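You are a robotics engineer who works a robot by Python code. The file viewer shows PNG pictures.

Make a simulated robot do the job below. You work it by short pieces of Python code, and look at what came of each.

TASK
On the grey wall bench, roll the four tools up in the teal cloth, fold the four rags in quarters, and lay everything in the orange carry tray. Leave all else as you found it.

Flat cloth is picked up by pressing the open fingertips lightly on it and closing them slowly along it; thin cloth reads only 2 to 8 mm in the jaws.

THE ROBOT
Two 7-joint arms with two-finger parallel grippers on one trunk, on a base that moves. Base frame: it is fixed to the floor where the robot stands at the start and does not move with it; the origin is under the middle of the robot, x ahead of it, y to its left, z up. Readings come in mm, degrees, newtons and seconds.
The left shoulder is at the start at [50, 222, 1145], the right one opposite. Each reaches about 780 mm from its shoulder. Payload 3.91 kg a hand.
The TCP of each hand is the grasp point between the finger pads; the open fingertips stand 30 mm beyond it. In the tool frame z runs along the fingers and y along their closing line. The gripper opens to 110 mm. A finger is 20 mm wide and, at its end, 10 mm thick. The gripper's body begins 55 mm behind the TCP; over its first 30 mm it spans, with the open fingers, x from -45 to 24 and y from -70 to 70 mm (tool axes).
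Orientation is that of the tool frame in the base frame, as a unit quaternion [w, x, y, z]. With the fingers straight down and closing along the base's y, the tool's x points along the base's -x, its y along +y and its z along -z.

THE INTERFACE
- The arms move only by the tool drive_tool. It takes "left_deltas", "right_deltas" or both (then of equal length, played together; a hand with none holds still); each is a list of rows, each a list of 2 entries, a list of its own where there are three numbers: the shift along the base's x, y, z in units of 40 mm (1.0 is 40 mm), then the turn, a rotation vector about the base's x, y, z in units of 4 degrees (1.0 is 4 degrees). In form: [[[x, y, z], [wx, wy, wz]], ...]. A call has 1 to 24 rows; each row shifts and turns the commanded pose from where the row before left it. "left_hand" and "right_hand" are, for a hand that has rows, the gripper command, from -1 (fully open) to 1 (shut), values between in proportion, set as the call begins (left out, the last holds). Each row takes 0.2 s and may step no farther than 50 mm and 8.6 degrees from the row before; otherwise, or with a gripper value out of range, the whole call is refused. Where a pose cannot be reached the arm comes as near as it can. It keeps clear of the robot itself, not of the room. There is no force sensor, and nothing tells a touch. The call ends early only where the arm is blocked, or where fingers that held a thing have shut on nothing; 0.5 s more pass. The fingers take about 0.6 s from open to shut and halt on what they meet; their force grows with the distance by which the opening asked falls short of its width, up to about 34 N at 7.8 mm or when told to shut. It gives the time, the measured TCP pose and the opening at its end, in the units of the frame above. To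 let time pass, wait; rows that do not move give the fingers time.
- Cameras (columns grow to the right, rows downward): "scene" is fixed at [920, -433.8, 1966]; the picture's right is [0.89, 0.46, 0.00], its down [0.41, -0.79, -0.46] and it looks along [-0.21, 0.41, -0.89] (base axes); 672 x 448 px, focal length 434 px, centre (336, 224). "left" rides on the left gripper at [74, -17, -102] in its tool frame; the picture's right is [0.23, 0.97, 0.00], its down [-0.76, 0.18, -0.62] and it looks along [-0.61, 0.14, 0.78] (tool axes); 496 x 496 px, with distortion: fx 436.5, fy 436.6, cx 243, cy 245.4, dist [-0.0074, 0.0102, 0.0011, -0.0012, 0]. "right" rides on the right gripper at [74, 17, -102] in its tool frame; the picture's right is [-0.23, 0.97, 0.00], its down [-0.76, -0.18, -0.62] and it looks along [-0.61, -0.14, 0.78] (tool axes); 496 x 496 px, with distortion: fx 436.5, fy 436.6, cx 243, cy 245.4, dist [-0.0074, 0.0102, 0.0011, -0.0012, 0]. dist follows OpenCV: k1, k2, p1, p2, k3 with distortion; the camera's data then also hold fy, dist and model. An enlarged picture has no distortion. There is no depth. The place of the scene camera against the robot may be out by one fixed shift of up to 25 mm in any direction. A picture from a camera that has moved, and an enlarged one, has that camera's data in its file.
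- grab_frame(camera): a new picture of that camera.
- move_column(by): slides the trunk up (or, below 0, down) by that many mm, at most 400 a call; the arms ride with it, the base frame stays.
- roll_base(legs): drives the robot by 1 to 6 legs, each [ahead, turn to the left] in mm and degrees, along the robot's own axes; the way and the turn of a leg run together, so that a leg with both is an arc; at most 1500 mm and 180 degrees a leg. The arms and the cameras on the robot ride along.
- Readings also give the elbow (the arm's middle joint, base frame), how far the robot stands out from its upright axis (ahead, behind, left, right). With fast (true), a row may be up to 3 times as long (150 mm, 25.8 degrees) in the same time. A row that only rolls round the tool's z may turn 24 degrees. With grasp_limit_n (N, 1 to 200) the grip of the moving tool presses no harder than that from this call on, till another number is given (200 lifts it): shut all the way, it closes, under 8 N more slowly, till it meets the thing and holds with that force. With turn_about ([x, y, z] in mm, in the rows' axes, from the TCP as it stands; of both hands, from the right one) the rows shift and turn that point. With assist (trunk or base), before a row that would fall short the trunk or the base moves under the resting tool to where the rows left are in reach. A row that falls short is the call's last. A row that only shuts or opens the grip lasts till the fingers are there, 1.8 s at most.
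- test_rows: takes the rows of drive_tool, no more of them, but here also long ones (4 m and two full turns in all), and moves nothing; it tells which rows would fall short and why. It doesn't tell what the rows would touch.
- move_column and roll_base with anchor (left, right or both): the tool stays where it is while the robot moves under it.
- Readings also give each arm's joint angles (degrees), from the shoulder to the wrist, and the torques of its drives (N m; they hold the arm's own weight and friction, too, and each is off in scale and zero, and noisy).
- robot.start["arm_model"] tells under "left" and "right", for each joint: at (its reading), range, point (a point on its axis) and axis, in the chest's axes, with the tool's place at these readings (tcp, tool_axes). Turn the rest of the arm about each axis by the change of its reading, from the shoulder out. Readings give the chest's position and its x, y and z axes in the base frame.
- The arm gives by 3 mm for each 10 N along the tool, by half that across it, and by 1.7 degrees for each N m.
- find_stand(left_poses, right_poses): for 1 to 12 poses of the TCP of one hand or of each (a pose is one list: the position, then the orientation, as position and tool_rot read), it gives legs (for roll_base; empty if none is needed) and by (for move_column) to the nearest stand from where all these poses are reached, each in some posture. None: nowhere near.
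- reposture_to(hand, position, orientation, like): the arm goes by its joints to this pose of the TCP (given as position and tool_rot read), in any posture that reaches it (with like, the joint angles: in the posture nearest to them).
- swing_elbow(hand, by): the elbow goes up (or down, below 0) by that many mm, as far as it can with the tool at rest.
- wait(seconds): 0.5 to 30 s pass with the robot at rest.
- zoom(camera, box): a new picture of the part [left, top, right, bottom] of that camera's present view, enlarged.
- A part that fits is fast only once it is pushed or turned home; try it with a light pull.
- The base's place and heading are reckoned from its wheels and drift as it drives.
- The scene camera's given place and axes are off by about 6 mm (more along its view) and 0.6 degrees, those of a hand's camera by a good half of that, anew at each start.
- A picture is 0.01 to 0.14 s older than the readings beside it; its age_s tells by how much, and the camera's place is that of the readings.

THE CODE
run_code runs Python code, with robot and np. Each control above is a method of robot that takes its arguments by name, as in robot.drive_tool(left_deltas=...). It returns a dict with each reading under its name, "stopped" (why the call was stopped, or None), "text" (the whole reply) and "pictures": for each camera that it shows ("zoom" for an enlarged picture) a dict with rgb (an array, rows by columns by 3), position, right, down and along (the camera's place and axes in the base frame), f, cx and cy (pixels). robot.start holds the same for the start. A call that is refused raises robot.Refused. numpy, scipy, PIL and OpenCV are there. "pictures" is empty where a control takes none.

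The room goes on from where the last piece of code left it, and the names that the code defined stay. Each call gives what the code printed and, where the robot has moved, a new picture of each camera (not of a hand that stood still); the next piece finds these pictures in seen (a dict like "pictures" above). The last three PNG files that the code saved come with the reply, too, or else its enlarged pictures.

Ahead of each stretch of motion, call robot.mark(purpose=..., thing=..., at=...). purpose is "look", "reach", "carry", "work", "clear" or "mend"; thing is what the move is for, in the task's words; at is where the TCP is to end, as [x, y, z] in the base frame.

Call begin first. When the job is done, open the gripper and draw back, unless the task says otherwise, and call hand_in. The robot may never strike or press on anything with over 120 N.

Request:
begin()

```text
The code runs in /workdir/runs/start0.
time: 0.0
left_position: [272.9, 387.5, 1054.1]
left_tool_rot: [0.0, 0.0, 1.0, 0.0]
left_grip_width: 109.9
left_joint angles: [32.0, 113.6, -22.0, 127.6, 113.0, -87.3, 26.2]
left_joint torques: [2.23, 9.61, 3.68, -1.81, -0.03, -0.02, -0.09]
left_elbow: [6.0, 498.0, 1250.0]
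right_position: [402.7, 9.9, 1082.2]
right_tool_rot: [-0.001, -0.001, 1.0, 0.0]
right_grip_width: 109.9
right_joint angles: [97.8, 11.0, -75.3, 90.3, -81.8, 106.0, -98.6]
right_joint torques: [16.19, 0.83, 4.39, -0.17, 0.0, 0.01, 0.03]
right_elbow: [342.0, -260.0, 1190.0]
trunk travel left (down, up): [-387.0, 95.0]
robot x, y, heading: [0.2, 0.9, -0.2]
stands out: [450.0, 290.0, 570.0, 320.0]
chest position: [-0.0, 0.0, 1145.2]
chest axes: [[1.0, 0.0, 0.0], [0.0, 1.0, 0.0], [0.0, 0.0, 1.0]]
at 0 s; pictures: scene, right, left
```

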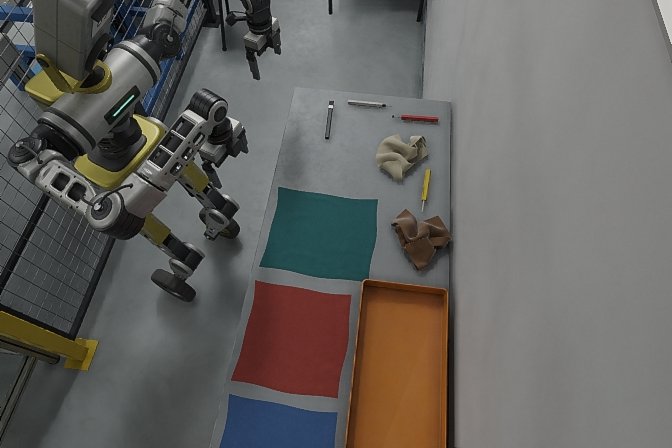

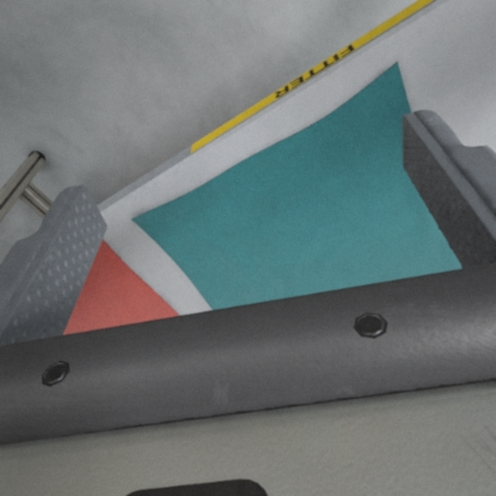

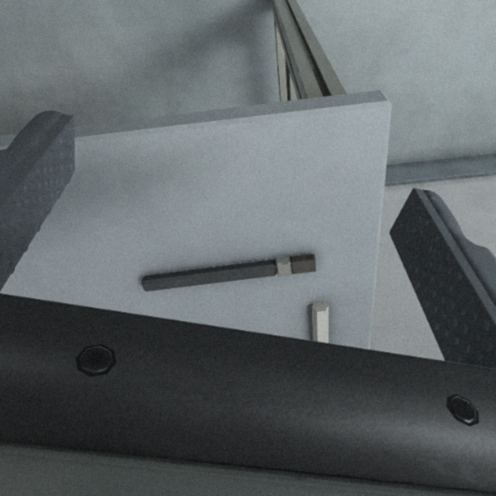

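```python
import numpy as np, cv2
from PIL import Image
print(robot.start.keys())
print(robot.start['text'])
print(robot.start['arm_model'])
for k,v in robot.start['pictures'].items():
    print(k,{a:(b if a!='rgb' else b.shape) for a,b in v.items()})
z=robot.zoom(camera='scene',box=[270,70,480,280]); Image.fromarray(z['pictures']['zoom']['rgb']).save('z1.png')
print({a:(b if a!='rgb' else b.shape) for a,b in z['pictures']['zoom'].items()})
z=robot.zoom(camera='scene',box=[190,168,470,448]); Image.fromarray(z['pictures']['zoom']['rgb']).save('z2.png')
```

```text
dict_keys(['stopped', 'text', 'time', 'left_position', 'left_tool_rot', 'left_grip_width', 'left_joint angles', 'left_joint torques', 'left_elbow', 'right_position', 'right_tool_rot', 'right_grip_width', 'right_joint angles', 'right_joint torques', 'right_elbow', 'trunk travel left (down, up)', 'robot x, y, heading', 'stands out', 'chest position', 'chest axes', 'pictures', 'arm_model'])
time: 0.0
left_position: [272.9, 387.5, 1054.1]
left_tool_rot: [0.0, 0.0, 1.0, 0.0]
left_grip_width: 109.9
left_joint angles: [32.0, 113.6, -22.0, 127.6, 113.0, -87.3, 26.2]
left_joint torques: [2.23, 9.61, 3.68, -1.81, -0.03, -0.02, -0.09]
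left_elbow: [6.0, 498.0, 1250.0]
right_position: [402.7, 9.9, 1082.2]
right_tool_rot: [-0.001, -0.001, 1.0, 0.0]
right_grip_width: 109.9
right_joint angles: [97.8, 11.0, -75.3, 90.3, -81.8, 106.0, -98.6]
right_joint torques: [16.19, 0.83, 4.39, -0.17, 0.0, 0.01, 0.03]
right_elbow: [342.0, -260.0, 1190.0]
trunk travel left (down, up): [-387.0, 95.0]
robot x, y, heading: [0.2, 0.9, -0.2]
stands out: [450.0, 290.0, 570.0, 320.0]
chest position: [-0.0, 0.0, 1145.2]
chest axes: [[1.0, 0.0, 0.0], [0.0, 1.0, 0.0], [0.0, 0.0, 1.0]]
{'left': {'at': [31.97, 113.57, -21.96, 127.59, 113.05, -87.27, 26.18], 'range': [[-66.0, 170.0], [-23.0, 147.0], [-147.0, 147.0], [2.0, 144.0], [-164.0, 164.0], [-115.0, 115.0], [-172.0, 172.0]], 'point': [[50.0, 157.8, 0.0], [50.0, 222.2, 0.0], [31.1, 304.1, 30.3], [6.4, 498.0, 104.9], [97.4, 473.7, 108.3], [273.0, 387.4, 98.9], [272.9, 387.5, 43.9]], 'axis': [[0.0, -1.0, 0.0], [0.8483, 0.0, 0.5295], [0.2117, -0.9166, -0.3392], [0.1329, 0.3708, -0.9191], [-0.8964, 0.4407, 0.0482], [-0.4412, -0.8974, 0.0001], [0.0006, -0.0002, 1.0]], 'slides': [False, False, False, False, False, False, False], 'tcp': [272.9, 387.5, -91.1], 'tool_axes': [[-1.0, 0.0, 0.0006], [0.0, 1.0, 0.0002], [-0.0006, 0.0002, -1.0]]}, 'right': {'at': [97.78, 11.0, -75.33, 90.34, -81.85, 106.03, -98.6], 'range': [[-66.0, 170.0], [-23.0, 147.0], [-147.0, 147.0], [2.0, 144.0], [-164.0, 164.0], [-115.0, 115.0], [-172.0, 172.0]], 'point': [[50.0, -157.8, 0.0], [50.0, -222.2, 0.0], [136.8, -239.3, 11.9], [342.4, -260.1, 45.1], [375.0, -176.1, 73.1], [403.0, 10.0, 127.0], [402.9, 10.0, 72.0]], 'axis': [[0.0, -1.0, 0.0], [0.1354, 0.0, -0.9908], [0.9726, -0.1909, 0.1329], [-0.1789, -0.2486, 0.9519], [0.1429, 0.9507, 0.2752], [-0.989, 0.1481, 0.0018], [-0.0019, -0.0007, -1.0]], 'slides': [False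, False, False, False, False, False, False], 'tcp': [402.7, 9.9, -63.0], 'tool_axes': [[-1.0, -0.0014, 0.0019], [-0.0014, 1.0, -0.0007], [-0.0019, -0.0007, -1.0]]}}
scene {'position': array([ 920. , -433.8, 1966. ]), 'right': array([0.8869, 0.462 , 0.    ]), 'down': array([ 0.4106, -0.7884, -0.4581]), 'along': array([-0.2116,  0.4063, -0.8889]), 'f': 433.8, 'cx': 336.0, 'cy': 224.0, 'age_s': 0.083, 'rgb': (448, 672, 3)}
right {'position': array([ 329.3,   25.8, 1182.7]), 'right': array([ 2.27e-01,  9.74e-01, -8.00e-04]), 'down': array([ 0.7639, -0.1774,  0.6205]), 'along': array([ 0.6041, -0.1414, -0.7842]), 'f': 436.5, 'cx': 243.0, 'cy': 245.4, 'fy': 436.6, 'dist': array([-0.0074,  0.0102,  0.0011, -0.0012,  0.    ]), 'model': 'radial', 'age_s': 0.104, 'rgb': (496, 496, 3)}
left {'position': array([ 198. ,  370.7, 1155.7]), 'right': array([-0.2264,  0.974 ,  0.001 ]), 'down': array([0.7632, 0.1767, 0.6216]), 'along': array([ 0.6052,  0.1416, -0.7834]), 'f': 436.5, 'cx': 243.0, 'cy': 245.4, 'fy': 436.6, 'dist': array([-0.0074,  0.0102,  0.0011, -0.0012,  0.    ]), 'model': 'radial', 'age_s': 0.097, 'rgb': (496, 496, 3)}
{'position': array([ 920. , -433.8, 1966. ]), 'right': array([0.8869, 0.462 , 0.    ]), 'down': array([ 0.4106, -0.7884, -0.4581]), 'along': array([-0.2116,  0.4063, -0.8889]), 'f': 925.5, 'cx': 252.8, 'cy': 328.5, 'age_s': 0.083, 'rgb': (448, 672, 3)}
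at 0 s; pictures: z1.png, z2.png
```

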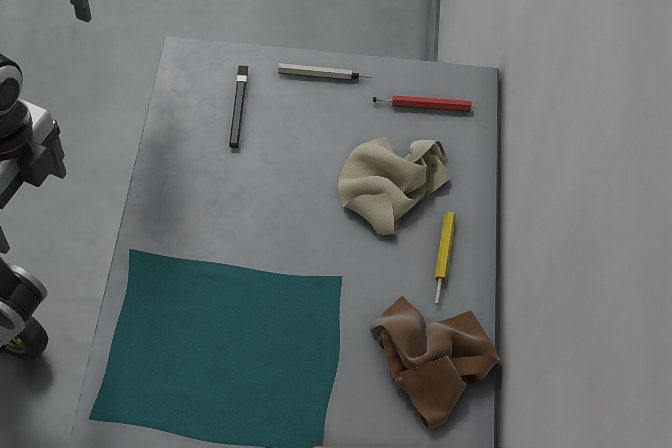

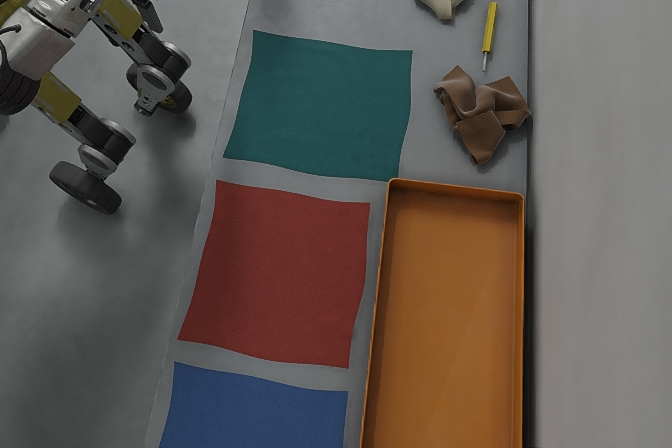

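```python
from scipy.spatial.transform import Rotation as Rot
def ray(p,u,v):
    x=(u-p['cx'])/p['f']; y=(v-p['cy'])/p.get('fy',p['f'])
    if 'dist' in p and p['dist'] is not None:
        K=np.array([[p['f'],0,p['cx']],[0,p.get('fy',p['f']),p['cy']],[0,0,1]])
        x,y=cv2.undistortPoints(np.array([[[u,v]]],float),K,np.array(p['dist'],float))[0,0]
    d=np.array(p['right'])*x+np.array(p['down'])*y+np.array(p['along'])
    return np.array(p['position'],float),d/np.linalg.norm(d)
def onz(p,u,v,z):
    o,d=ray(p,u,v); return o+d*(z-o[2])/d[2]
def proj(p,P):
    P=np.atleast_2d(np.array(P,float))-p['position']
    z=P@p['along']; x=P@p['right']/z; y=P@p['down']/z
    if 'dist' in p and p['dist'] is not None:
        k1,k2,p1,p2,k3=p['dist']; r2=x*x+y*y; c=1+k1*r2+k2*r2*r2+k3*r2**3
        x,y=x*c+2*p1*x*y+p2*(r2+2*x*x), y*c+p1*(r2+2*y*y)+2*p2*x*y
    out=np.stack([x*p['f']+p['cx'],y*p.get('fy',p['f'])+p['cy']],1)
    out[z<=1]=-1e4
    return out
def tri(*obs):
    A=np.zeros((3,3));b=np.zeros(3);R=[]
    for p,u,v in obs:
        o,d=ray(p,u,v);M=np.eye(3)-np.outer(d,d);A+=M;b+=M@o;R.append((o,M))
    X=np.linalg.solve(A,b)
    return X,[round(float(np.linalg.norm(M@(X-o))),1) for o,M in R]
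S=robot.start['pictures']
print(tri((S['scene'],279,187.3),(S['right'],398,62)))
print(tri((S['scene'],260,266),(S['right'],132,219)))
print(tri((S['scene'],256,280.5),(S['right'],105,240)))
print(tri((S['scene'],296,87.5),(S['left'],390,101)))
print(tri((S['scene'],327,138),(S['left'],143,284)))
```

```text
(array([443.68197258, 111.70808384, 849.12386819]), [3.6, 3.6])
(array([ 530.55620854, -131.91058648,  847.75059456]), [4.4, 4.4])
(array([ 545.81010837, -169.95750581,  847.46268848]), [8.1, 8.1])
(array([282.69875088, 496.21061901, 841.54070299]), [5.4, 5.4])
(array([489.36371085, 339.67236329, 858.08368257]), [5.4, 5.4])
at 0 s; pictures: none, as the robot has not moved
```

```python
ZB=847
sc=S['scene']
for n,(u,v) in dict(c1=(296,87.5),c2=(451,101.5),f1=(210,447),b1=(447,300),b2=(450,200)).items(): print(n,onz(sc,u,v,ZB).round())
a=onz(sc,296,87.5,ZB);b=onz(sc,210,447,ZB);print(np.degrees(np.arctan2(*(a-b)[[1,0]]))-90)
a=onz(sc,451,101.5,ZB);b=onz(sc,449.5,280,ZB);print(np.degrees(np.arctan2(*(a-b)[[1,0]]))-90)
```

```text
c1 [285. 485. 847.]
c2 [784. 673. 847.]
f1 [ 663. -566.  847.]
b1 [1021.   12.  847.]
b2 [918. 307. 847.]
19.770348197401304
20.226253493908644
at 0 s; pictures: none, as the robot has not moved
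```

```python
TH=np.radians(20.0)
RB=np.array([[np.cos(TH),-np.sin(TH),0],[np.sin(TH),np.cos(TH),0],[0,0,1]])
def W(u,v,z): return RB@np.array([u,v,z],float)
def B(P): return RB.T@np.array(P,float)
def ortho(p,u0,u1,v0,v1,z=None,s=1.0,grid=50,name=None):
    # picture: up = +u (to wall), left = +v
    z=ZB if z is None else z
    us=np.arange(u1,u0,-1/s); vs=np.arange(v1,v0,-1/s)
    V,U=np.meshgrid(vs,us)
    P=np.stack([U.ravel(),V.ravel(),np.full(U.size,z)],1)@RB.T
    q=proj(p,P).reshape(U.shape+(2,)).astype(np.float32)
    im=cv2.remap(np.ascontiguousarray(p['rgb']),q[...,0],q[...,1],cv2.INTER_CUBIC)
    if grid:
        ov=im.copy()
        for u in range(int(np.ceil(u0/grid))*grid,int(u1)+1,grid):
            y=int(round((u1-u)*s)); cv2.line(ov,(0,y),(im.shape[1],y),(255,255,255),1)
        for v in range(int(np.ceil(v0/grid))*grid,int(v1)+1,grid):
            x=int(round((v1-v)*s)); cv2.line(ov,(x,0),(x,im.shape[0]),(255,255,255),1)
        im=cv2.addWeighted(ov,0.22,im,0.78,0)
        for u in range(int(np.ceil(u0/grid))*grid,int(u1)+1,grid):
            y=int(round((u1-u)*s)); cv2.putText(im,str(u),(2,y-2),0,0.38,(255,255,0),1,cv2.LINE_AA)
        for v in range(int(np.ceil(v0/grid))*grid,int(v1)+1,grid):
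            x=int(round((v1-v)*s)); cv2.putText(im,str(v),(x+2,11),0,0.38,(255,255,0),1,cv2.LINE_AA)
    if name: Image.fromarray(im).save(name)
    return im
ortho(sc,380,1020,-900,420,s=1.0,name='o1.png')
def zoomp(cam,box):
    return robot.zoom(camera=cam,box=box)['pictures']['zoom']
zp=zoomp('scene',[310,85,470,192]); Image.fromarray(zp['rgb']).save('z1.png')
zp2=zoomp('scene',[350,160,500,280]); Image.fromarray(zp2['rgb']).save('z2.png')
```

```text
at 0 s; pictures: o1.png, z1.png, z2.png
```

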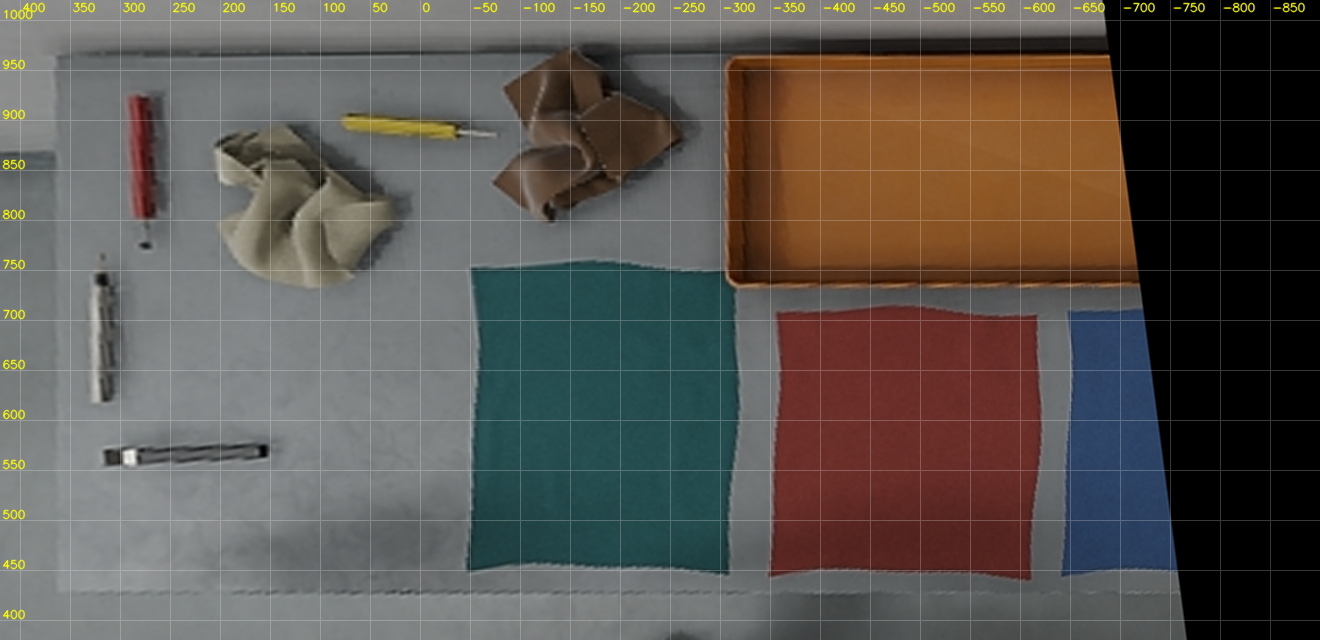

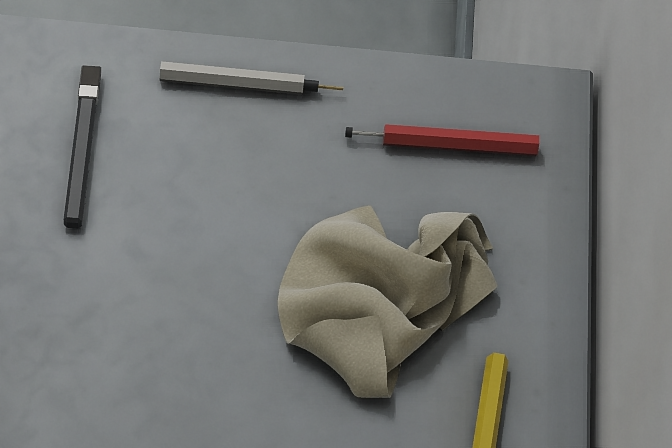

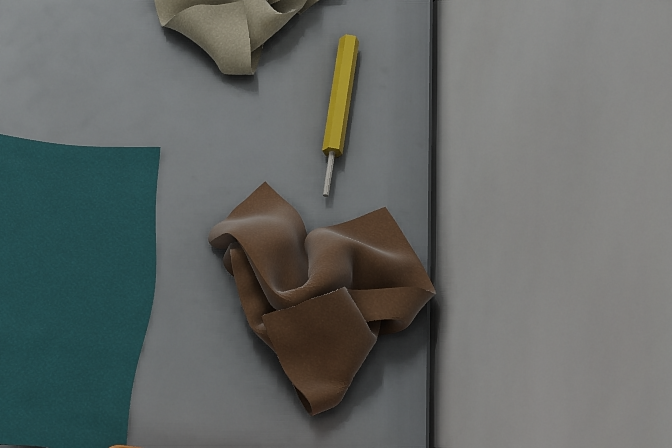

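```python
a=zoomp('scene',[0,0,330,220]); Image.fromarray(a['rgb']).save('z1.png')
b=zoomp('scene',[0,130,300,330]); Image.fromarray(b['rgb']).save('z2.png')
ortho(sc,-800,700,-900,1200,z=0,s=0.55,grid=100,name='o1.png')
```

```text
at 0 s; pictures: z1.png, z2.png, o1.png
```

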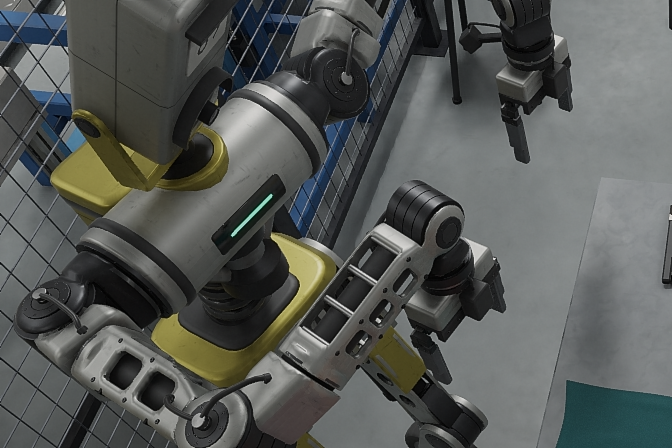

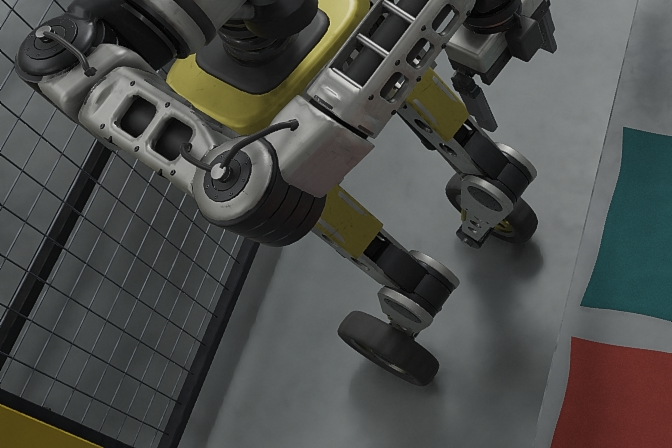

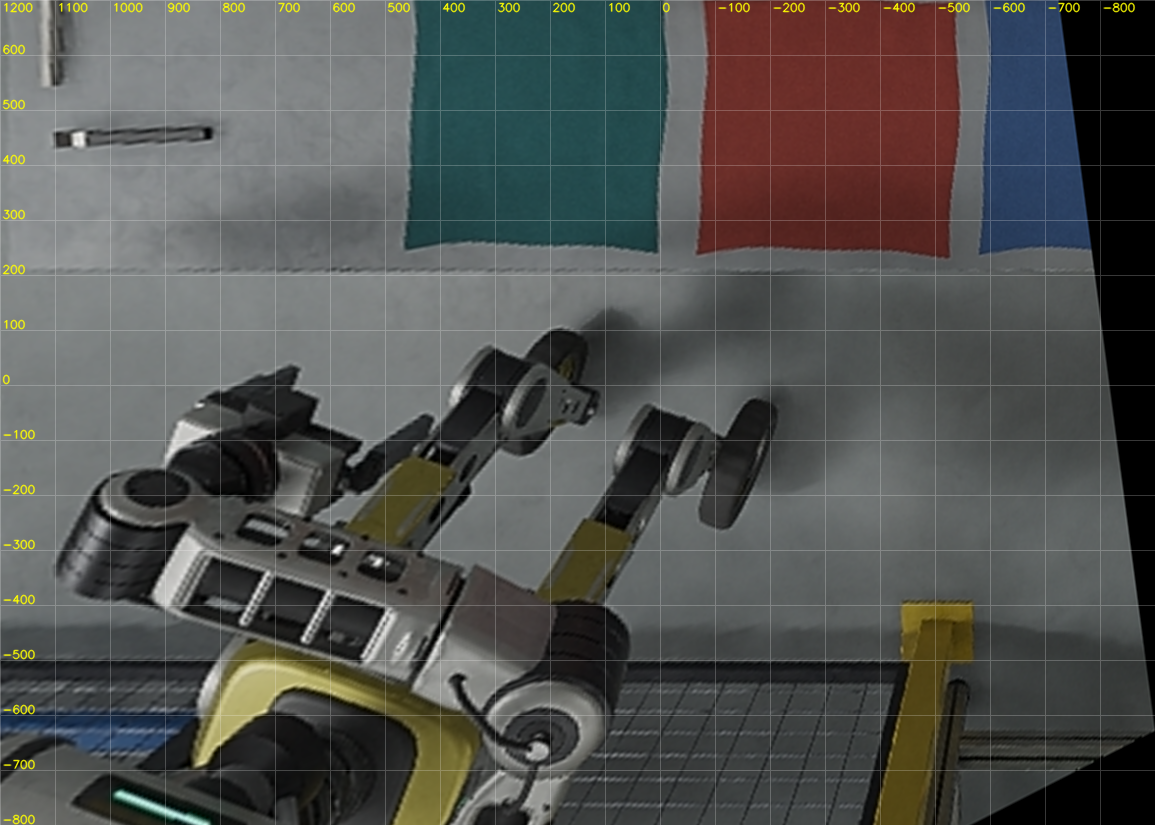

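```python
c=zoomp('scene',[50,90,230,210]); Image.fromarray(c['rgb']).save('z1.png')
def sym(p,a,b):
    o1,d1=ray(p,*a);o2,d2=ray(p,*b);M=np.array([1,-1,1]);o2=o2*M;d2=d2*M
    t=np.linalg.lstsq(np.stack([d1,-d2],1),o2-o1,rcond=None)[0]
    return (o1+t[0]*d1).round(),(o2+t[1]*d2).round()
print('knee',sym(b,(490,175),(420,290)))
print('wheel',sym(b,(495,208),(390,345)))
print('pelvis',sym(a,(328,266),(238,388)))
print('pelvis rear',sym(a,(275,235),(157,338)))
print(robot.find_stand(left_poses=[list(W(860,278,880))+[0,0,1,0]],right_poses=[list(W(895,20,880))+[0,0,1,0]])['text'])
```

```text
knee (array([ 85., 122., 405.]), array([103., 122., 395.]))
wheel (array([-46., 183.,  51.]), array([-55., 183.,  55.]))
pelvis (array([-17., 122., 840.]), array([ -2., 122., 827.]))
pelvis rear (array([-115.,  122.,  861.]), array([-129.,  123.,  875.]))
legs: [[0.0, 26.6], [335.4, 0.0], [0.0, 3.4]]
by: -200.0
at 0 s; pictures: scene, z1.png
```

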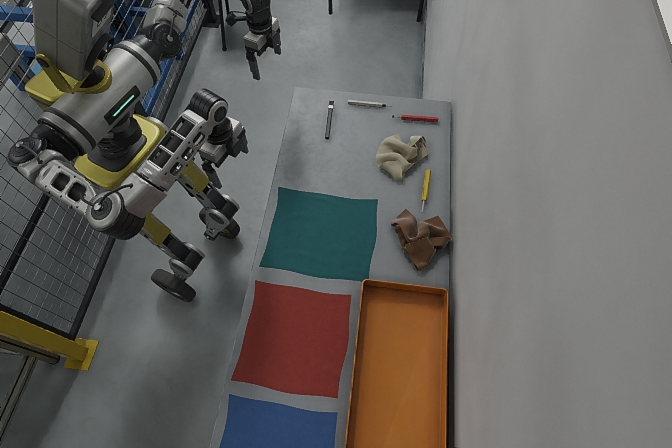

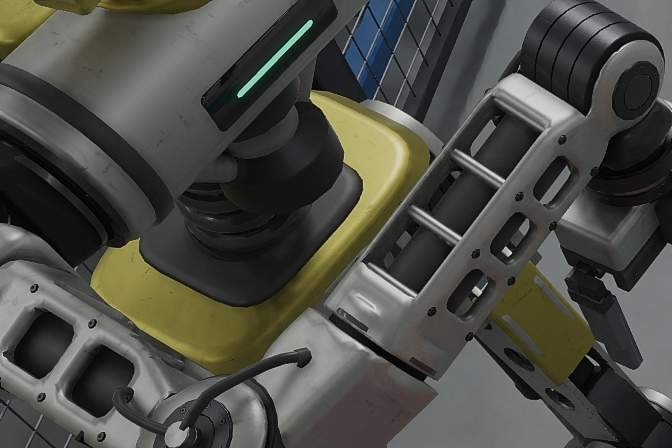

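```python
def q2R(q): return Rot.from_quat([q[1],q[2],q[3],q[0]]).as_matrix()
def R2q(R):
    q=Rot.from_matrix(R).as_quat(); return [q[3],q[0],q[1],q[2]]
st=robot.start
ims=[]
ZF={}
for h in ('left','right'):
    p=S[h];R=q2R(st[h+'_tool_rot']);t=np.array(st[h+'_position'])
    print(h,R.T@(p['position']-t))
    row=[]
    for sy in (-1,1):
        pts=np.array([[x,sy*y,30] for x in(-10,10) for y in (55,65)],float)
        Pw=pts@R.T+t
        c=proj(p,Pw).mean(0); print(proj(p,Pw).round(1).tolist())
        x0=int(np.clip(c[0]-75,0,346));y0=int(c[1]-65)
        z=zoomp(h,[x0,y0,x0+150,y0+150]); ZF[h,sy]=z
        im=z['rgb'].copy()
        for q in proj(z,Pw): cv2.circle(im,tuple(int(round(a)) for a in q),3,(255,0,0),1)
        print(proj(z,Pw).round(1).tolist(),im.shape)
        row.append(im)
    Image.fromarray(np.hstack(row)).save(h+'_f.png')
```

```text
left [  74.9  -16.8 -101.6]
[[77.4, 175.9], [47.0, 170.1], [77.2, 121.2], [44.1, 114.3]]
[[255.5, 317.2], [155.2, 297.7], [254.8, 136.3], [145.6, 113.2]] (496, 496, 3)
[[376.9, 234.0], [401.2, 238.8], [400.3, 189.5], [426.3, 195.1]]
[[167.6, 281.4], [248.1, 297.0], [245.2, 134.8], [331.3, 153.0]] (496, 496, 3)
right [  73.56890606   16.04696891 -100.35303109]
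[[108.9, 232.9], [84.2, 237.8], [84.9, 187.8], [58.4, 193.5]]
[[330.1, 280.9], [248.5, 296.9], [250.7, 131.7], [163.4, 150.4]] (496, 496, 3)
[[412.0, 173.4], [442.6, 167.4], [412.2, 117.8], [445.7, 110.7]]
[[217.6, 318.9], [318.9, 298.9], [218.9, 135.6], [329.4, 111.8]] (496, 496, 3)
at 0 s; pictures: left_f.png, right_f.png
```

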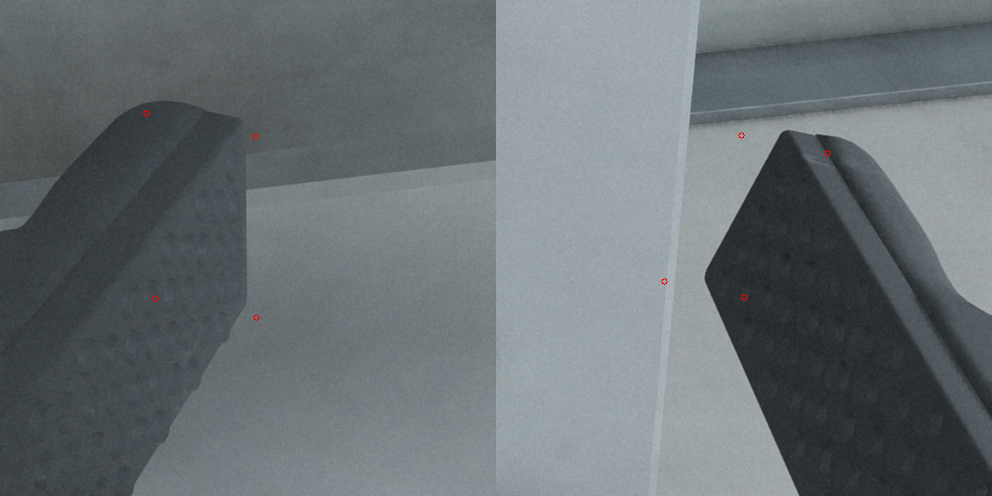

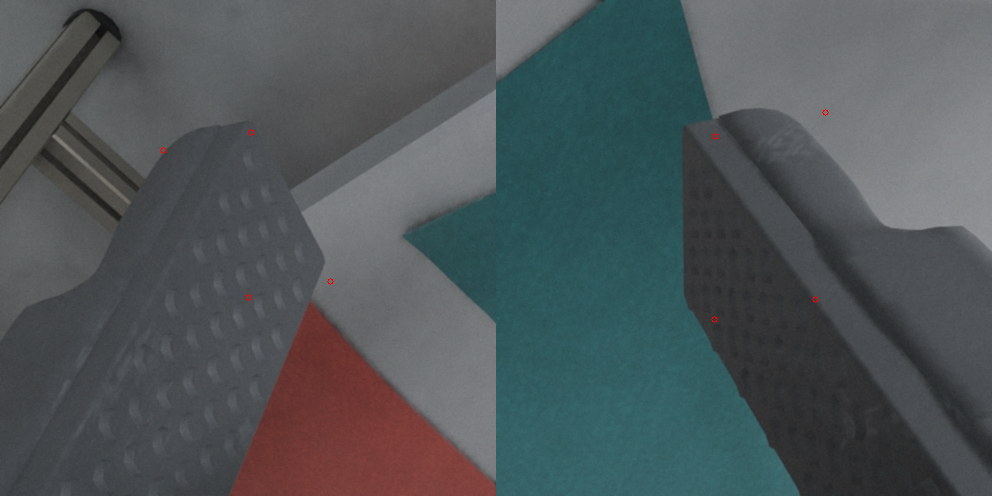

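```python
from scipy.optimize import least_squares
obsF={'left':{(-1,-10):(247,304),(-1,10):(243,118),(1,-10):(207,277),(1,10):(288,128)},
      'right':{(-1,-10):(326,262),(-1,10):(251,120),(1,-10):(188,299),(1,10):(186,125)}}
CAL={}
for h in obsF:
    R=q2R(st[h+'_tool_rot']);t=np.array(st[h+'_position'])
    def res(x):
        r=[]
        for (sy,xx),uv in obsF[h].items():
            z=dict(ZF[h,sy]); z['position']=z['position']+R@x[:3]
            r+=list(proj(z,R@np.array([xx,sy*55,30.])+t)[0]-uv)
        return np.array(r)
    s=least_squares(res,np.zeros(3)); print(h,s.x.round(1),s.fun.round(1)); CAL[h]=s.x

# arm model
AM=st['arm_model']
def fk(h,q,full=False):
    m=AM[h];R=np.eye(3);t=np.zeros(3);pts=[];axs=[]
    for i in range(7):
        a=np.array(m['axis'][i]);a=a/np.linalg.norm(a);p=np.array(m['point'][i])
        pts.append(R@p+t);axs.append(R@a)
        Ri=Rot.from_rotvec(a*np.radians(q[i]-m['at'][i])).as_matrix()
        t=t+R@(p-Ri@p);R=R@Ri
    P=R@np.array(m['tcp'])+t;Rt=R@np.array(m['tool_axes']).T
    return (P,Rt,np.array(pts),np.array(axs)) if full else (P,Rt)
def ik(h,P,Rt,q0):
    rg=np.array(AM[h]['range']);q=np.array(q0,float)
    for it in range(200):
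        p,R,pts,axs=fk(h,q,True)
        e=np.r_[(P-p)/300,Rot.from_matrix(Rt@R.T).as_rotvec()]
        if np.linalg.norm(e)<1e-3:break
        J=np.vstack([np.cross(axs,p-pts).T/300,axs.T])
        dq=np.degrees(J.T@np.linalg.solve(J@J.T+0.003*np.eye(6),e));dq*=min(1,10/np.abs(dq).max())
        q=np.clip(q+dq,rg[:,0],rg[:,1])
    return q,np.linalg.norm(e[:3])*300,np.degrees(np.linalg.norm(e[3:])),pts[3]
D0=np.diag([-1.,1,-1])
def ori(psi=0,fwd=0,side=0):
    # bench-frame orientation: yaw psi, then fingers leaned toward +u (fwd) and toward +v (side)
    return Rot.from_euler('x',side,degrees=True).as_matrix()@Rot.from_euler('y',-fwd,degrees=True).as_matrix()@Rot.from_euler('z',psi,degrees=True).as_matrix()@D0
print(ori(0,20,0)[:,2],ori(0,0,20)[:,2],ori(90)[:,0])
def chk(h,stand,pos,R,q0=None):
    P=np.array(pos,float)-np.array([stand[0],stand[1],1145.2])
    q,e,ea,el=ik(h,P,R,st[h+'_joint angles'] if q0 is None else q0)
    print(h,pos,q.round(),round(e,1),round(ea,1),(el+[stand[0],stand[1],1145]).round());return q
stA=(280,-45)
for pos,R in [((568,235,880),ori(-90)),((568,235,880),ori(90)),((680,318,880),ori(0)),((860,278,880),ori(0)),((860,278,880),ori(0,15)),((895,20,880),ori(-90)),((895,20,880),ori(90)),((650,-180,880),ori(-90)),((650,-180,880),ori(90)),((745,-95,880),ori(-90)),((455,-95,880),ori(-90))]:
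    chk('left',stA,pos,R)
for pos,R in [((745,-265,880),ori(90)),((455,-265,880),ori(90)),((895,20,880),ori(90))]:
    chk('right',stA,pos,R)
```

```text
left [-4.7 -0.8  5.7] [-0.6  2.3  1.8 -3.6 -2.5  3.4  1.  -1.5]
right [ 0.4  1.7 -4.6] [ 1.3  0.3 -1.2 -4.4 -0.3  4.7  0.3 -0.5]
[ 0.34202014  0.         -0.93969262] [ 0.          0.34202014 -0.93969262] [-2.22044605e-16 -1.00000000e+00  0.00000000e+00]
left (568, 235, 880) [ 19.  71. -31. 136.  70. -96. -37.] 0.1 0.0 [ 382.  455. 1048.]
left (568, 235, 880) [-46. 116.  20. 136.  82. -57. 153.] 0.0 0.0 [ 442.  441. 1228.]
left (680, 318, 880) [  28.   60.  -26.  106.   66. -102.   27.] 0.0 0.0 [ 420.  431. 1016.]
left (860, 278, 880) [-66. 147.  31.  55. 137. -60.   8.] 90.1 10.8 [ 570.  331. 1233.]
left (860, 278, 880) [-66. 147.  27.  72. 125. -39.  19.] 21.3 2.4 [ 570.  332. 1232.]
left (895, 20, 880) [-66. 147.  54.  60. 120. -63. -49.] 257.5 29.8 [ 571.  326. 1239.]
left (895, 20, 880) [-66. 147.  54.  60. 120. -63. 131.] 257.6 29.8 [ 571.  326. 1239.]
left (650, -180, 880) [-66. 147.  68. 104.  96. -62.  13.] 279.2 39.4 [ 570.  324. 1244.]
left (650, -180, 880) [-66. 147.  67. 104.  95. -63. 172.] 283.4 21.8 [ 570.  324. 1243.]
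left (745, -95, 880) [-66. 147.  62.  90. 104. -61. -12.] 233.8 30.7 [ 571.  324. 1242.]
left (455, -95, 880) [-66. 147.  70. 139.  80. -64.  53.] 196.0 39.5 [ 570.  324. 1244.]
right (745, -265, 880) [  92.   45. -107.   96.  -90.   74. -172.] 0.8 47.4 [ 553. -466. 1148.]
right (455, -265, 880) [ 118.   75. -147.  144. -119.   73. -172.] 114.8 26.8 [ 417. -551. 1172.]
right (895, 20, 880) [  82.  -22.  -91.    9.  -91.   79. -172.] 39.3 66.7 [ 598. -142. 1109.]
at 0 s; pictures: none, as the robot has not moved
```

```python
rng=np.random.default_rng(0)
def scan(h,stand,pos,R,zc=1145.2,n=14,show=3):
    P=np.array(pos,float)-np.array([stand[0],stand[1],zc]);rg=np.array(AM[h]['range']);out=[]
    sg=1 if h=='left' else -1
    for i in range(n):
        q0=np.array([rng.uniform(20,100),rng.uniform(0,80),rng.uniform(-90,0),rng.uniform(40,120),0,0,rng.uniform(-150,150)])
        q0[4]=sg*rng.uniform(30,120);q0[5]=-sg*rng.uniform(40,100)
        q,e,ea,el=ik(h,P,R,q0)
        if e<1 and ea<0.5: out.append((np.min(np.minimum(q-rg[:,0],rg[:,1]-q)),q,el))
    out.sort(key=lambda a:-a[0])
    print(h,pos,len(out),[(round(m),q.round().astype(int).tolist(),(el+[stand[0],stand[1],zc]).round().astype(int).tolist()) for m,q,el in out[:show]])
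    return out
for pos,R in [((568,235,880),ori(-90)),((568,235,880),ori(90)),((680,318,880),ori(0)),((860,278,880),ori(0)),((860,278,880),ori(0,15)),((895,20,880),ori(-90)),((650,-180,880),ori(-90)),((650,-180,880),ori(90)),((745,-95,880),ori(-90)),((455,-95,880),ori(-90))]:
    scan('left',stA,pos,R,show=2)
for pos,R in [((745,-265,880),ori(90)),((455,-265,880),ori(90)),((455,-265,880),ori(-90))]:
    scan('right',stA,pos,R,show=2)
print(fk('left',[0,0,0,0,0,0,0],True)[2].round(),fk('right',[0,0,0,0,0,0,0],True)[2].round(),fk('left',[0]*7)[1].round(2),fk('right',[0]*7)[1].round(2))
```

```text
left (568, 235, 880) 13 [(8, [10, 63, -19, 136, 66, -104, -40], [373, 439, 1009]), (8, [15, 68, -26, 136, 68, -99, -38], [379, 450, 1034])]
left (568, 235, 880) 11 [(8, [19, 70, -31, 136, 69, -96, 143], [382, 454, 1047]), (8, [16, 69, -28, 136, 69, -98, 143], [380, 451, 1038])]
left (680, 318, 880) 13 [(31, [64, 73, -74, 106, 80, -84, 33], [429, 456, 1104]), (31, [63, 73, -72, 106, 80, -84, 33], [428, 455, 1102])]
left (860, 278, 880) 14 [(31, [80, 36, -85, 52, 84, -84, 16], [579, 336, 1103]), (31, [80, 36, -85, 52, 84, -84, 16], [579, 336, 1102])]
left (860, 278, 880) 14 [(41, [72, 46, -75, 72, 71, -74, 25], [541, 378, 1081]), (40, [70, 46, -71, 72, 69, -75, 25], [540, 377, 1074])]
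left (895, 20, 880) 0 []
left (650, -180, 880) 12 [(13, [77, -10, -90, 76, 77, -89, -4], [612, 106, 1078]), (13, [79, -10, -93, 76, 80, -87, -3], [614, 106, 1091])]
left (650, -180, 880) 12 [(5, [54, -15, -65, 76, 45, -110, 165], [564, 82, 986]), (3, [51, -17, -61, 76, 40, -112, 162], [554, 76, 977])]
left (745, -95, 880) 12 [(25, [79, 2, -89, 70, 80, -87, -21], [623, 166, 1089]), (24, [84, 1, -96, 70, 87, -82, -21], [626, 165, 1112])]
left (455, -95, 880) 14 [(18, [89, -5, -106, 124, 80, -78, 41], [624, 130, 1135]), (16, [68, -2, -95, 124, 69, -99, 35], [605, 149, 1033])]
right (745, -265, 880) 12 [(32, [80, 47, -91, 96, -98, 83, 140], [545, -470, 1108]), (31, [79, 47, -89, 96, -98, 84, 140], [545, -470, 1103])]
right (455, -265, 880) 0 []
right (455, -265, 880) 0 []
[[  50.  158.    0.]
 [  50.  222.    0.]
 [  50.  222.  -89.]
 [  70.  222. -298.]
 [  50.  222. -390.]
 [  50.  222. -586.]
 [  50.  222. -641.]] [[  50. -158.    0.]
 [  50. -222.    0.]
 [  50. -222.  -89.]
 [  70. -222. -298.]
 [  50. -222. -390.]
 [  50. -222. -586.]
 [  50. -222. -641.]] [[-1.  0.  0.]
 [ 0.  1. -0.]
 [-0. -0. -1.]] [[-1.  0.  0.]
 [ 0.  1. -0.]
 [-0. -0. -1.]]
at 0 s; pictures: none, as the robot has not moved
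```

```python
from scipy.spatial.transform import Slerp
import pickle
cur={k:v for k,v in st.items() if k not in('pictures','arm_model')}
CMD={}
def pose(h): return B(cur[h+'_position']), RB.T@q2R(cur[h+'_tool_rot'])
def upd(r):
    for k,v in r.items():
        if k!='pictures': cur[k]=v
    return r
def sync(*hs):
    for h in hs or ('left','right'): CMD[h]=pose(h)
sync()
def show(*hs):
    for h in hs or ('left','right'):
        P,R=pose(h);c=CMD[h]
        print(h,'uvz',P.round(1),'cmd-err',(P-c[0]).round(1),'ang',round(np.degrees(Rot.from_matrix(R@c[1].T).magnitude()),1),'grip',cur[h+'_grip_width'],'q',np.round(cur[h+'_joint angles']).astype(int).tolist(),'el',B(cur[h+'_elbow']).round())
    x,y,a=cur['robot x, y, heading'];print('t',cur['time'],'robot',B([x,y,0])[:2].round(1),round(a-20,1),'chest z',cur['chest position'][2],'stopped',cur['stopped'])
def G(w): return float(np.clip(1-2*w/110.,-1,1))
def plan(L=None,R=None,v=36.,w=7.0):
    """keys: (pos, Rot or None[, speed mm/row]); the same number of keys for both hands"""
    K={h:k for h,k in(('left',L),('right',R)) if k}
    n=len(next(iter(K.values())));Ps={};Rs={};T=[0.]
    for h,k in K.items():
        assert len(k)==n
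        Ps[h]=[CMD[h][0]];Rs[h]=[CMD[h][1]]
        for e in k:
            Ps[h].append(Ps[h][-1] if e[0] is None else np.array(e[0],float));Rs[h].append(Rs[h][-1] if e[1] is None else e[1])
    for i in range(n):
        d=1e-3
        for h,k in K.items():
            vv=k[i][2] if len(k[i])>2 else v
            d=max(d,np.linalg.norm(Ps[h][i+1]-Ps[h][i])/vv,np.degrees(Rot.from_matrix(Rs[h][i+1]@Rs[h][i].T).magnitude())/w)
        T.append(T[-1]+d)
    N=max(1,int(np.ceil(T[-1]-1e-6)));ts=np.linspace(0,T[-1],N+1);out={}
    for h in K:
        P=np.stack([np.interp(ts,T,np.array(Ps[h])[:,j]) for j in range(3)],1)
        Q=Slerp(T,Rot.from_matrix(np.array(Rs[h])))(np.clip(ts,0,T[-1])).as_matrix()
        out[h]=(P,Q)
    return out
def rows(P,Q):
    return [[(RB@(P[i+1]-P[i])/40).tolist(),(RB@np.degrees(Rot.from_matrix(Q[i+1]@Q[i].T).as_rotvec())/4).tolist()] for i in range(len(P)-1)]
def test(L=None,R=None,**k):
    o=plan(L,R,**k);N=len(next(iter(o.values()))[0])-1
    idx=np.unique(np.linspace(0,N,min(N,24)+1).round().astype(int))
    r=robot.test_rows(**{h+'_deltas':rows(o[h][0][idx],o[h][1][idx]) for h in o});print(N,'rows:',r['text']);return r
LOG=[]
def go(L=None,R=None,gl=None,gr=None,v=36.,w=7.0,quiet=False,**kw):
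    o=plan(L,R,v,w);N=len(next(iter(o.values()))[0])-1;i=0;nc=int(np.ceil(N/24))
    for j in np.linspace(0,N,nc+1).round().astype(int)[1:]:
        a={h+'_deltas':rows(o[h][0][i:j+1],o[h][1][i:j+1]) for h in o}
        if gl is not None:a['left_hand']=G(gl)
        if gr is not None:a['right_hand']=G(gr)
        r=upd(robot.drive_tool(**a,**kw));LOG.append(r['text'])
        for h in o: CMD[h]=(o[h][0][j],o[h][1][j])
        i=j
        if r['stopped']:
            print('STOPPED',r['text']);sync(*o);raise RuntimeError('stopped')
    if not quiet: show(*o)
    return r
def mark(purpose,thing,at): robot.mark(purpose=purpose,thing=thing,at=[round(float(a),1) for a in W(*at)])
def fix(p,h):
    p=dict(p)
    if h in CAL: p['position']=np.array(p['position'])+q2R(cur[h+'_tool_rot'])@CAL[h]
    return p
def pic(h): return fix(robot.grab_frame(camera=h)['pictures'][h],h)
def zm(h,box): return fix(zoomp(h,[int(a) for a in box]),h)
def save(p,name): Image.fromarray(p['rgb'] if isinstance(p,dict) else p).save(name)
def at(p,u,v,z=None): return B(onz(p,u,v,ZB if z is None else z))
def trib(*o):
    X,e=tri(*o);return B(X).round(1),e
mark('reach','tools',(573,307,1054))
r=upd(robot.roll_base(legs=[[154,0],[158,20]]));print(r['text']);sync();show()
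```

```text
time: 2.7
left_position: [434.0, 482.7, 1054.2]
left_tool_rot: [0.0, -0.172, 0.985, 0.0]
left_grip_width: 109.9
left_joint angles: [32.0, 113.6, -21.9, 127.6, 113.1, -87.3, 26.2]
left_joint torques: [1.88, 9.44, 3.66, -1.97, -0.02, -0.01, -0.12]
left_elbow: [146.0, 496.0, 1250.0]
right_position: [684.1, 171.6, 1082.3]
right_tool_rot: [-0.001, -0.173, 0.985, 0.0]
right_grip_width: 109.9
right_joint angles: [97.8, 11.0, -75.3, 90.3, -81.8, 106.0, -98.6]
right_joint torques: [15.89, 1.37, 4.35, -0.04, -0.03, -0.04, -0.01]
right_elbow: [718.0, -103.0, 1190.0]
trunk travel left (down, up): [-387.0, 95.0]
robot x, y, heading: [309.3, 28.3, 19.7]
stands out: [450.0, 290.0, 570.0, 320.0]
chest position: [308.5, 25.7, 1145.2]
chest axes: [[0.941, 0.3385, -0.0003], [-0.3385, 0.941, -0.0002], [0.0002, 0.0003, 1.0]]
left uvz [ 572.9  305.2 1054.2] cmd-err [0. 0. 0.] ang 0.0 grip 109.9 q [32, 114, -22, 128, 113, -87, 26] el [ 307.  416. 1250.]
right uvz [ 701.5  -72.7 1082.3] cmd-err [0. 0. 0.] ang 0.0 grip 109.9 q [98, 11, -75, 90, -82, 106, -99] el [ 639. -342. 1190.]
t 2.7 robot [300.3 -79.2] -0.3 chest z 1145.2 stopped None
at 3 s; pictures: scene, right, left
```

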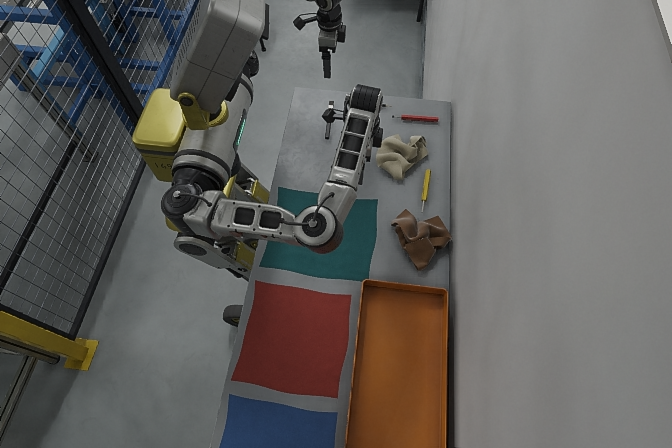

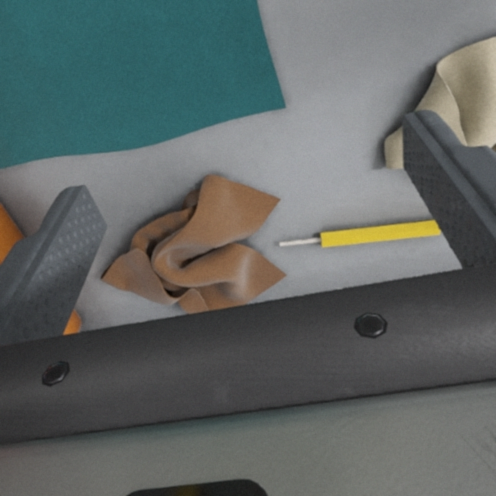

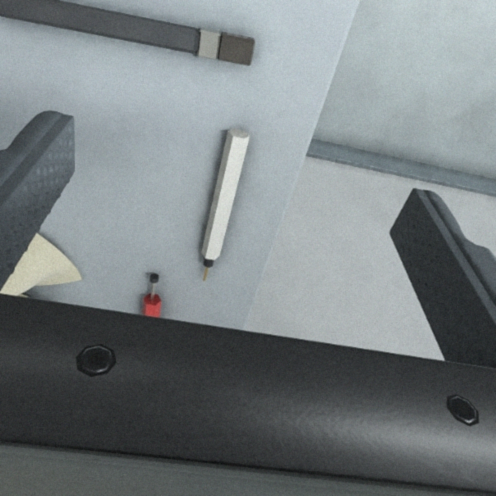

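```python
def fix0(p,h):
    p=dict(p);p['position']=np.array(p['position'])+q2R(st[h+'_tool_rot'])@CAL[h];return p
L0=fix0(S['left'],'left');R0=fix0(S['right'],'right')
L1=pic('left');R1=pic('right')
print('brush tip',trib((L0,314,254),(L1,254,38)),trib((L0,316,271),(L1,251,66)))
print('grey butt',trib((L0,320,304),(L1,239,130)))
a=zm('left',[110,0,330,330]);save(a,'z1.png')
b=zm('right',[90,90,450,330]);save(b,'z2.png')
o=[ortho(p,400,1000,-350,400,s=1.0) for p in (L1,R1,L0,R0)]
save(np.vstack([np.hstack(o[:2]),np.hstack(o[2:])]),'o1.png')
```

```text
brush tip (array([568. , 311.1, 853.2]), [0.3, 0.3]) (array([583.6, 312.3, 858.5]), [0.2, 0.2])
grey butt (array([628.7, 315. , 856.3]), [0.4, 0.4])
at 3 s; pictures: z1.png, z2.png, o1.png
```

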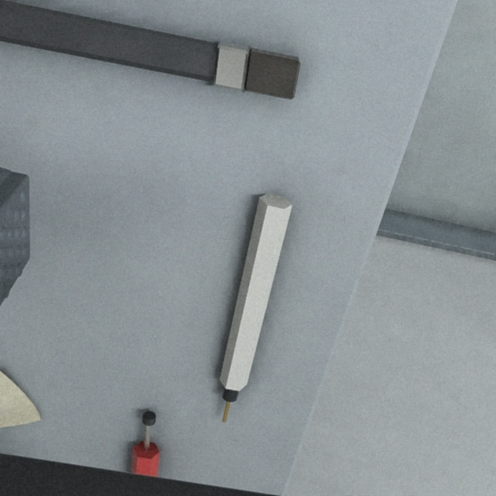

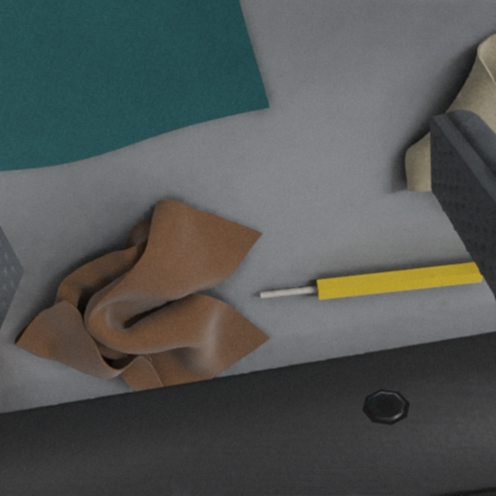

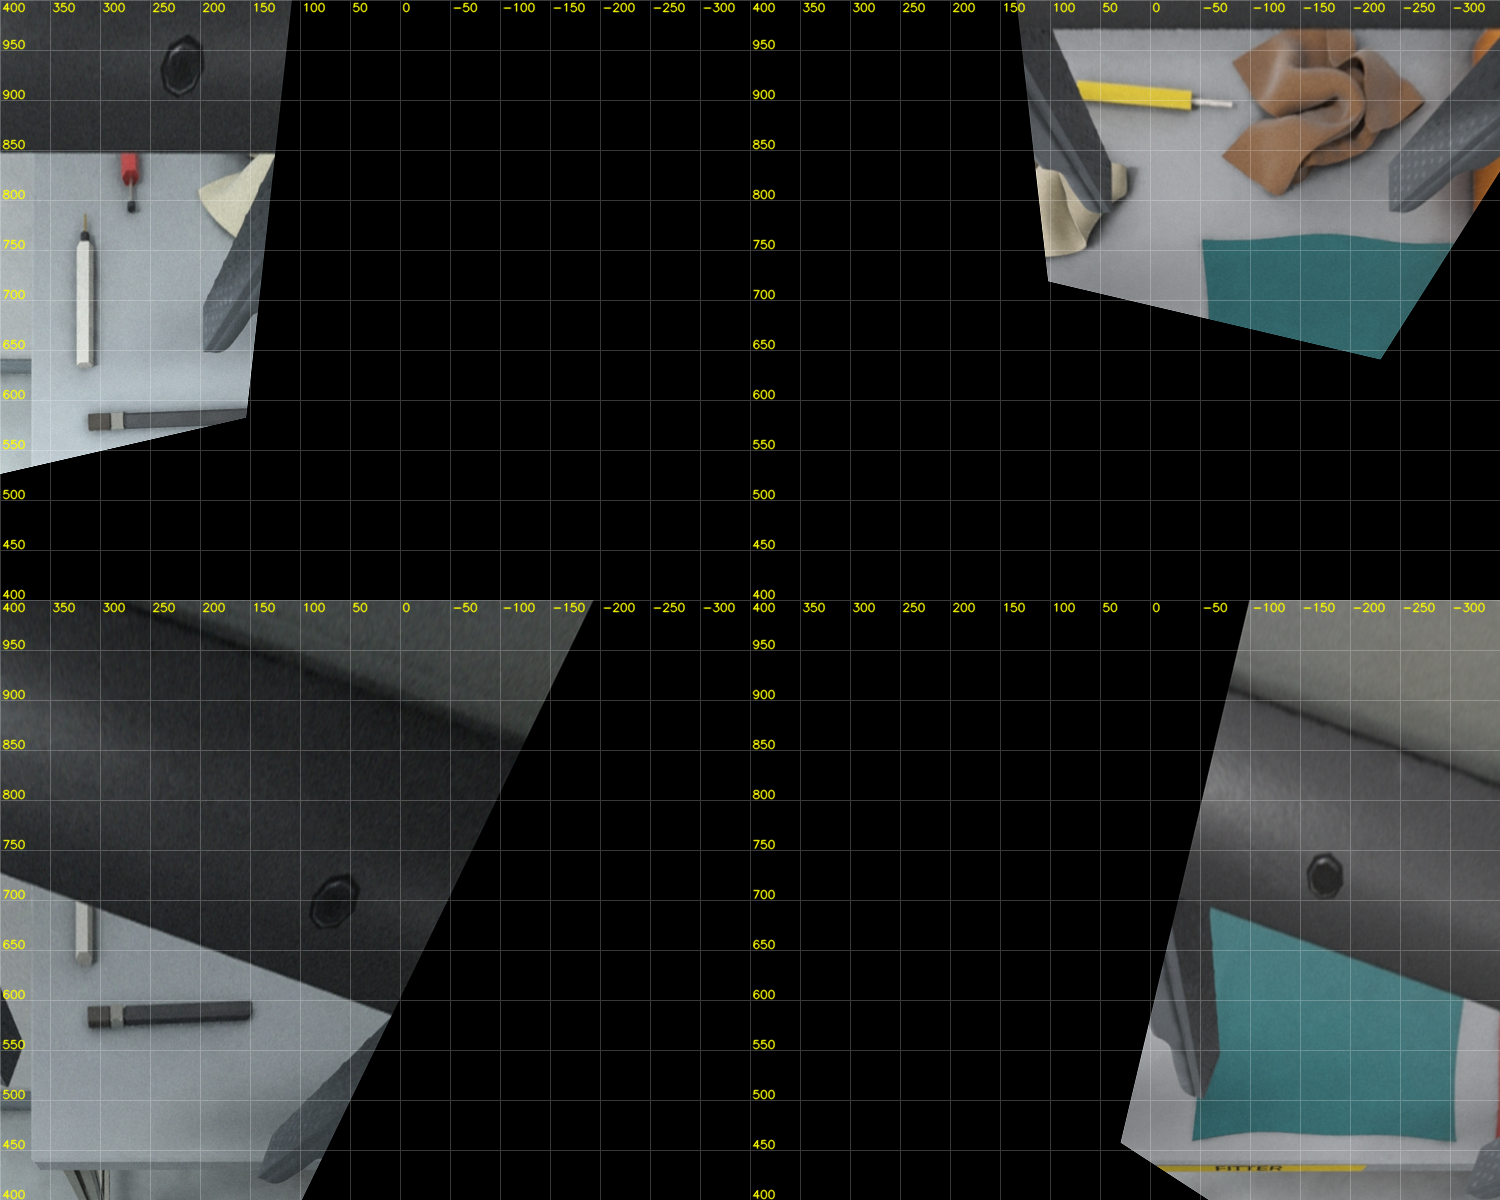

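```python
ZB=848
test(L=[((695,314,945),ori(0))],R=[((620,-480,1000),ori(-90))])
test(L=[((695,314,945),ori(0)),((695,314,880),None),((695,314,950),None),((660,-185,950),ori(-90)),((660,-185,882),None)])
```

```text
13 rows: every row is in reach
25 rows: left hand would fall short: row 16, 17, 18, 19, 20, 21, 22, 23, 24 (row 16: joint 1, 2 at its end (1 is at the shoulder); short by 7.0 mm and 1.0 degrees; another posture of the arm reaches the last pose; with assist the robot looks for a place from which the rows are in reach)
at 3 s; pictures: scene
```

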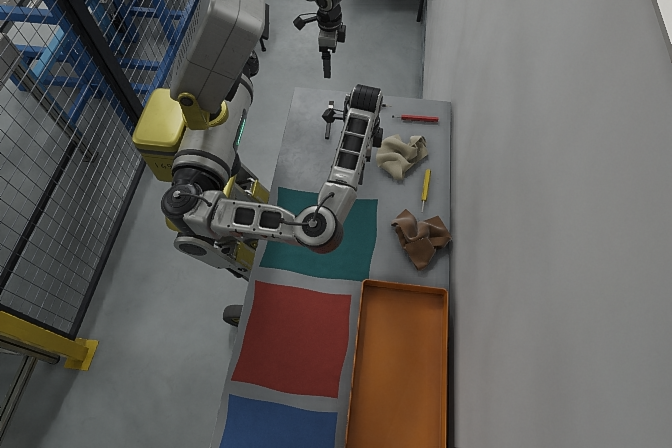

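```python
def chest():
    return B(cur['chest position']), RB.T@np.array(cur['chest axes']).T
def fkb(h,q):
    c,Rc=chest();P,R,pts,_=fk(h,q,True);return c+Rc@P,Rc@R,pts@Rc.T+c
def ikb(h,P,R,q0):
    c,Rc=chest();return ik(h,Rc.T@(np.array(P,float)-c),Rc.T@R,q0)
q1,e,ea,_=ikb('left',(695,314,960),ori(0),[60,70,-70,110,80,-90,30]);print(q1.round(),e,ea)
q0=np.array(cur['left_joint angles'])
for s in np.linspace(0,1,6):
    P,R,pts=fkb('left',q0+(q1-q0)*s);print(P.round(),R[:,2].round(2),pts[3].round())
```

```text
[ 67.  77. -63. 105.  87. -96.  27.] 0.004109308073452668 0.000414245974145846
[ 573.  305. 1054.] [-0.  0. -1.] [ 307.  417. 1250.]
[ 592.  320. 1036.] [ 0.02 -0.04 -1.  ] [ 317.  429. 1213.]
[ 614.  328. 1015.] [ 0.03 -0.07 -1.  ] [ 337.  437. 1180.]
[639. 329. 993.] [ 0.03 -0.08 -1.  ] [ 363.  439. 1153.]
[666. 323. 974.] [ 0.01 -0.05 -1.  ] [ 395.  435. 1133.]
[695. 314. 960.] [ 0. -0. -1.] [ 431.  427. 1122.]
at 3 s; pictures: none, as the robot has not moved
```

```python
mark('reach','grey tool',(695,314,880))
r=upd(robot.reposture_to(hand='left',position=W(695,314,960).tolist(),orientation=R2q(RB@ori(0)),like=q1.tolist()));sync('left');show('left')
L2=pic('left');save(L2,'z1.png')
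ortho(L2,600,1000,100,420,z=856,s=2,name='o1.png')
```

```text
left uvz [695.2 313.9 960.1] cmd-err [0. 0. 0.] ang 0.0 grip 109.9 q [64, 77, -59, 105, 86, -97, 27] el [ 432.  426. 1117.]
t 4.6 robot [300.8 -79.3] -0.3 chest z 1145.0 stopped None
at 5 s; pictures: scene, left, z1.png, o1.png
```

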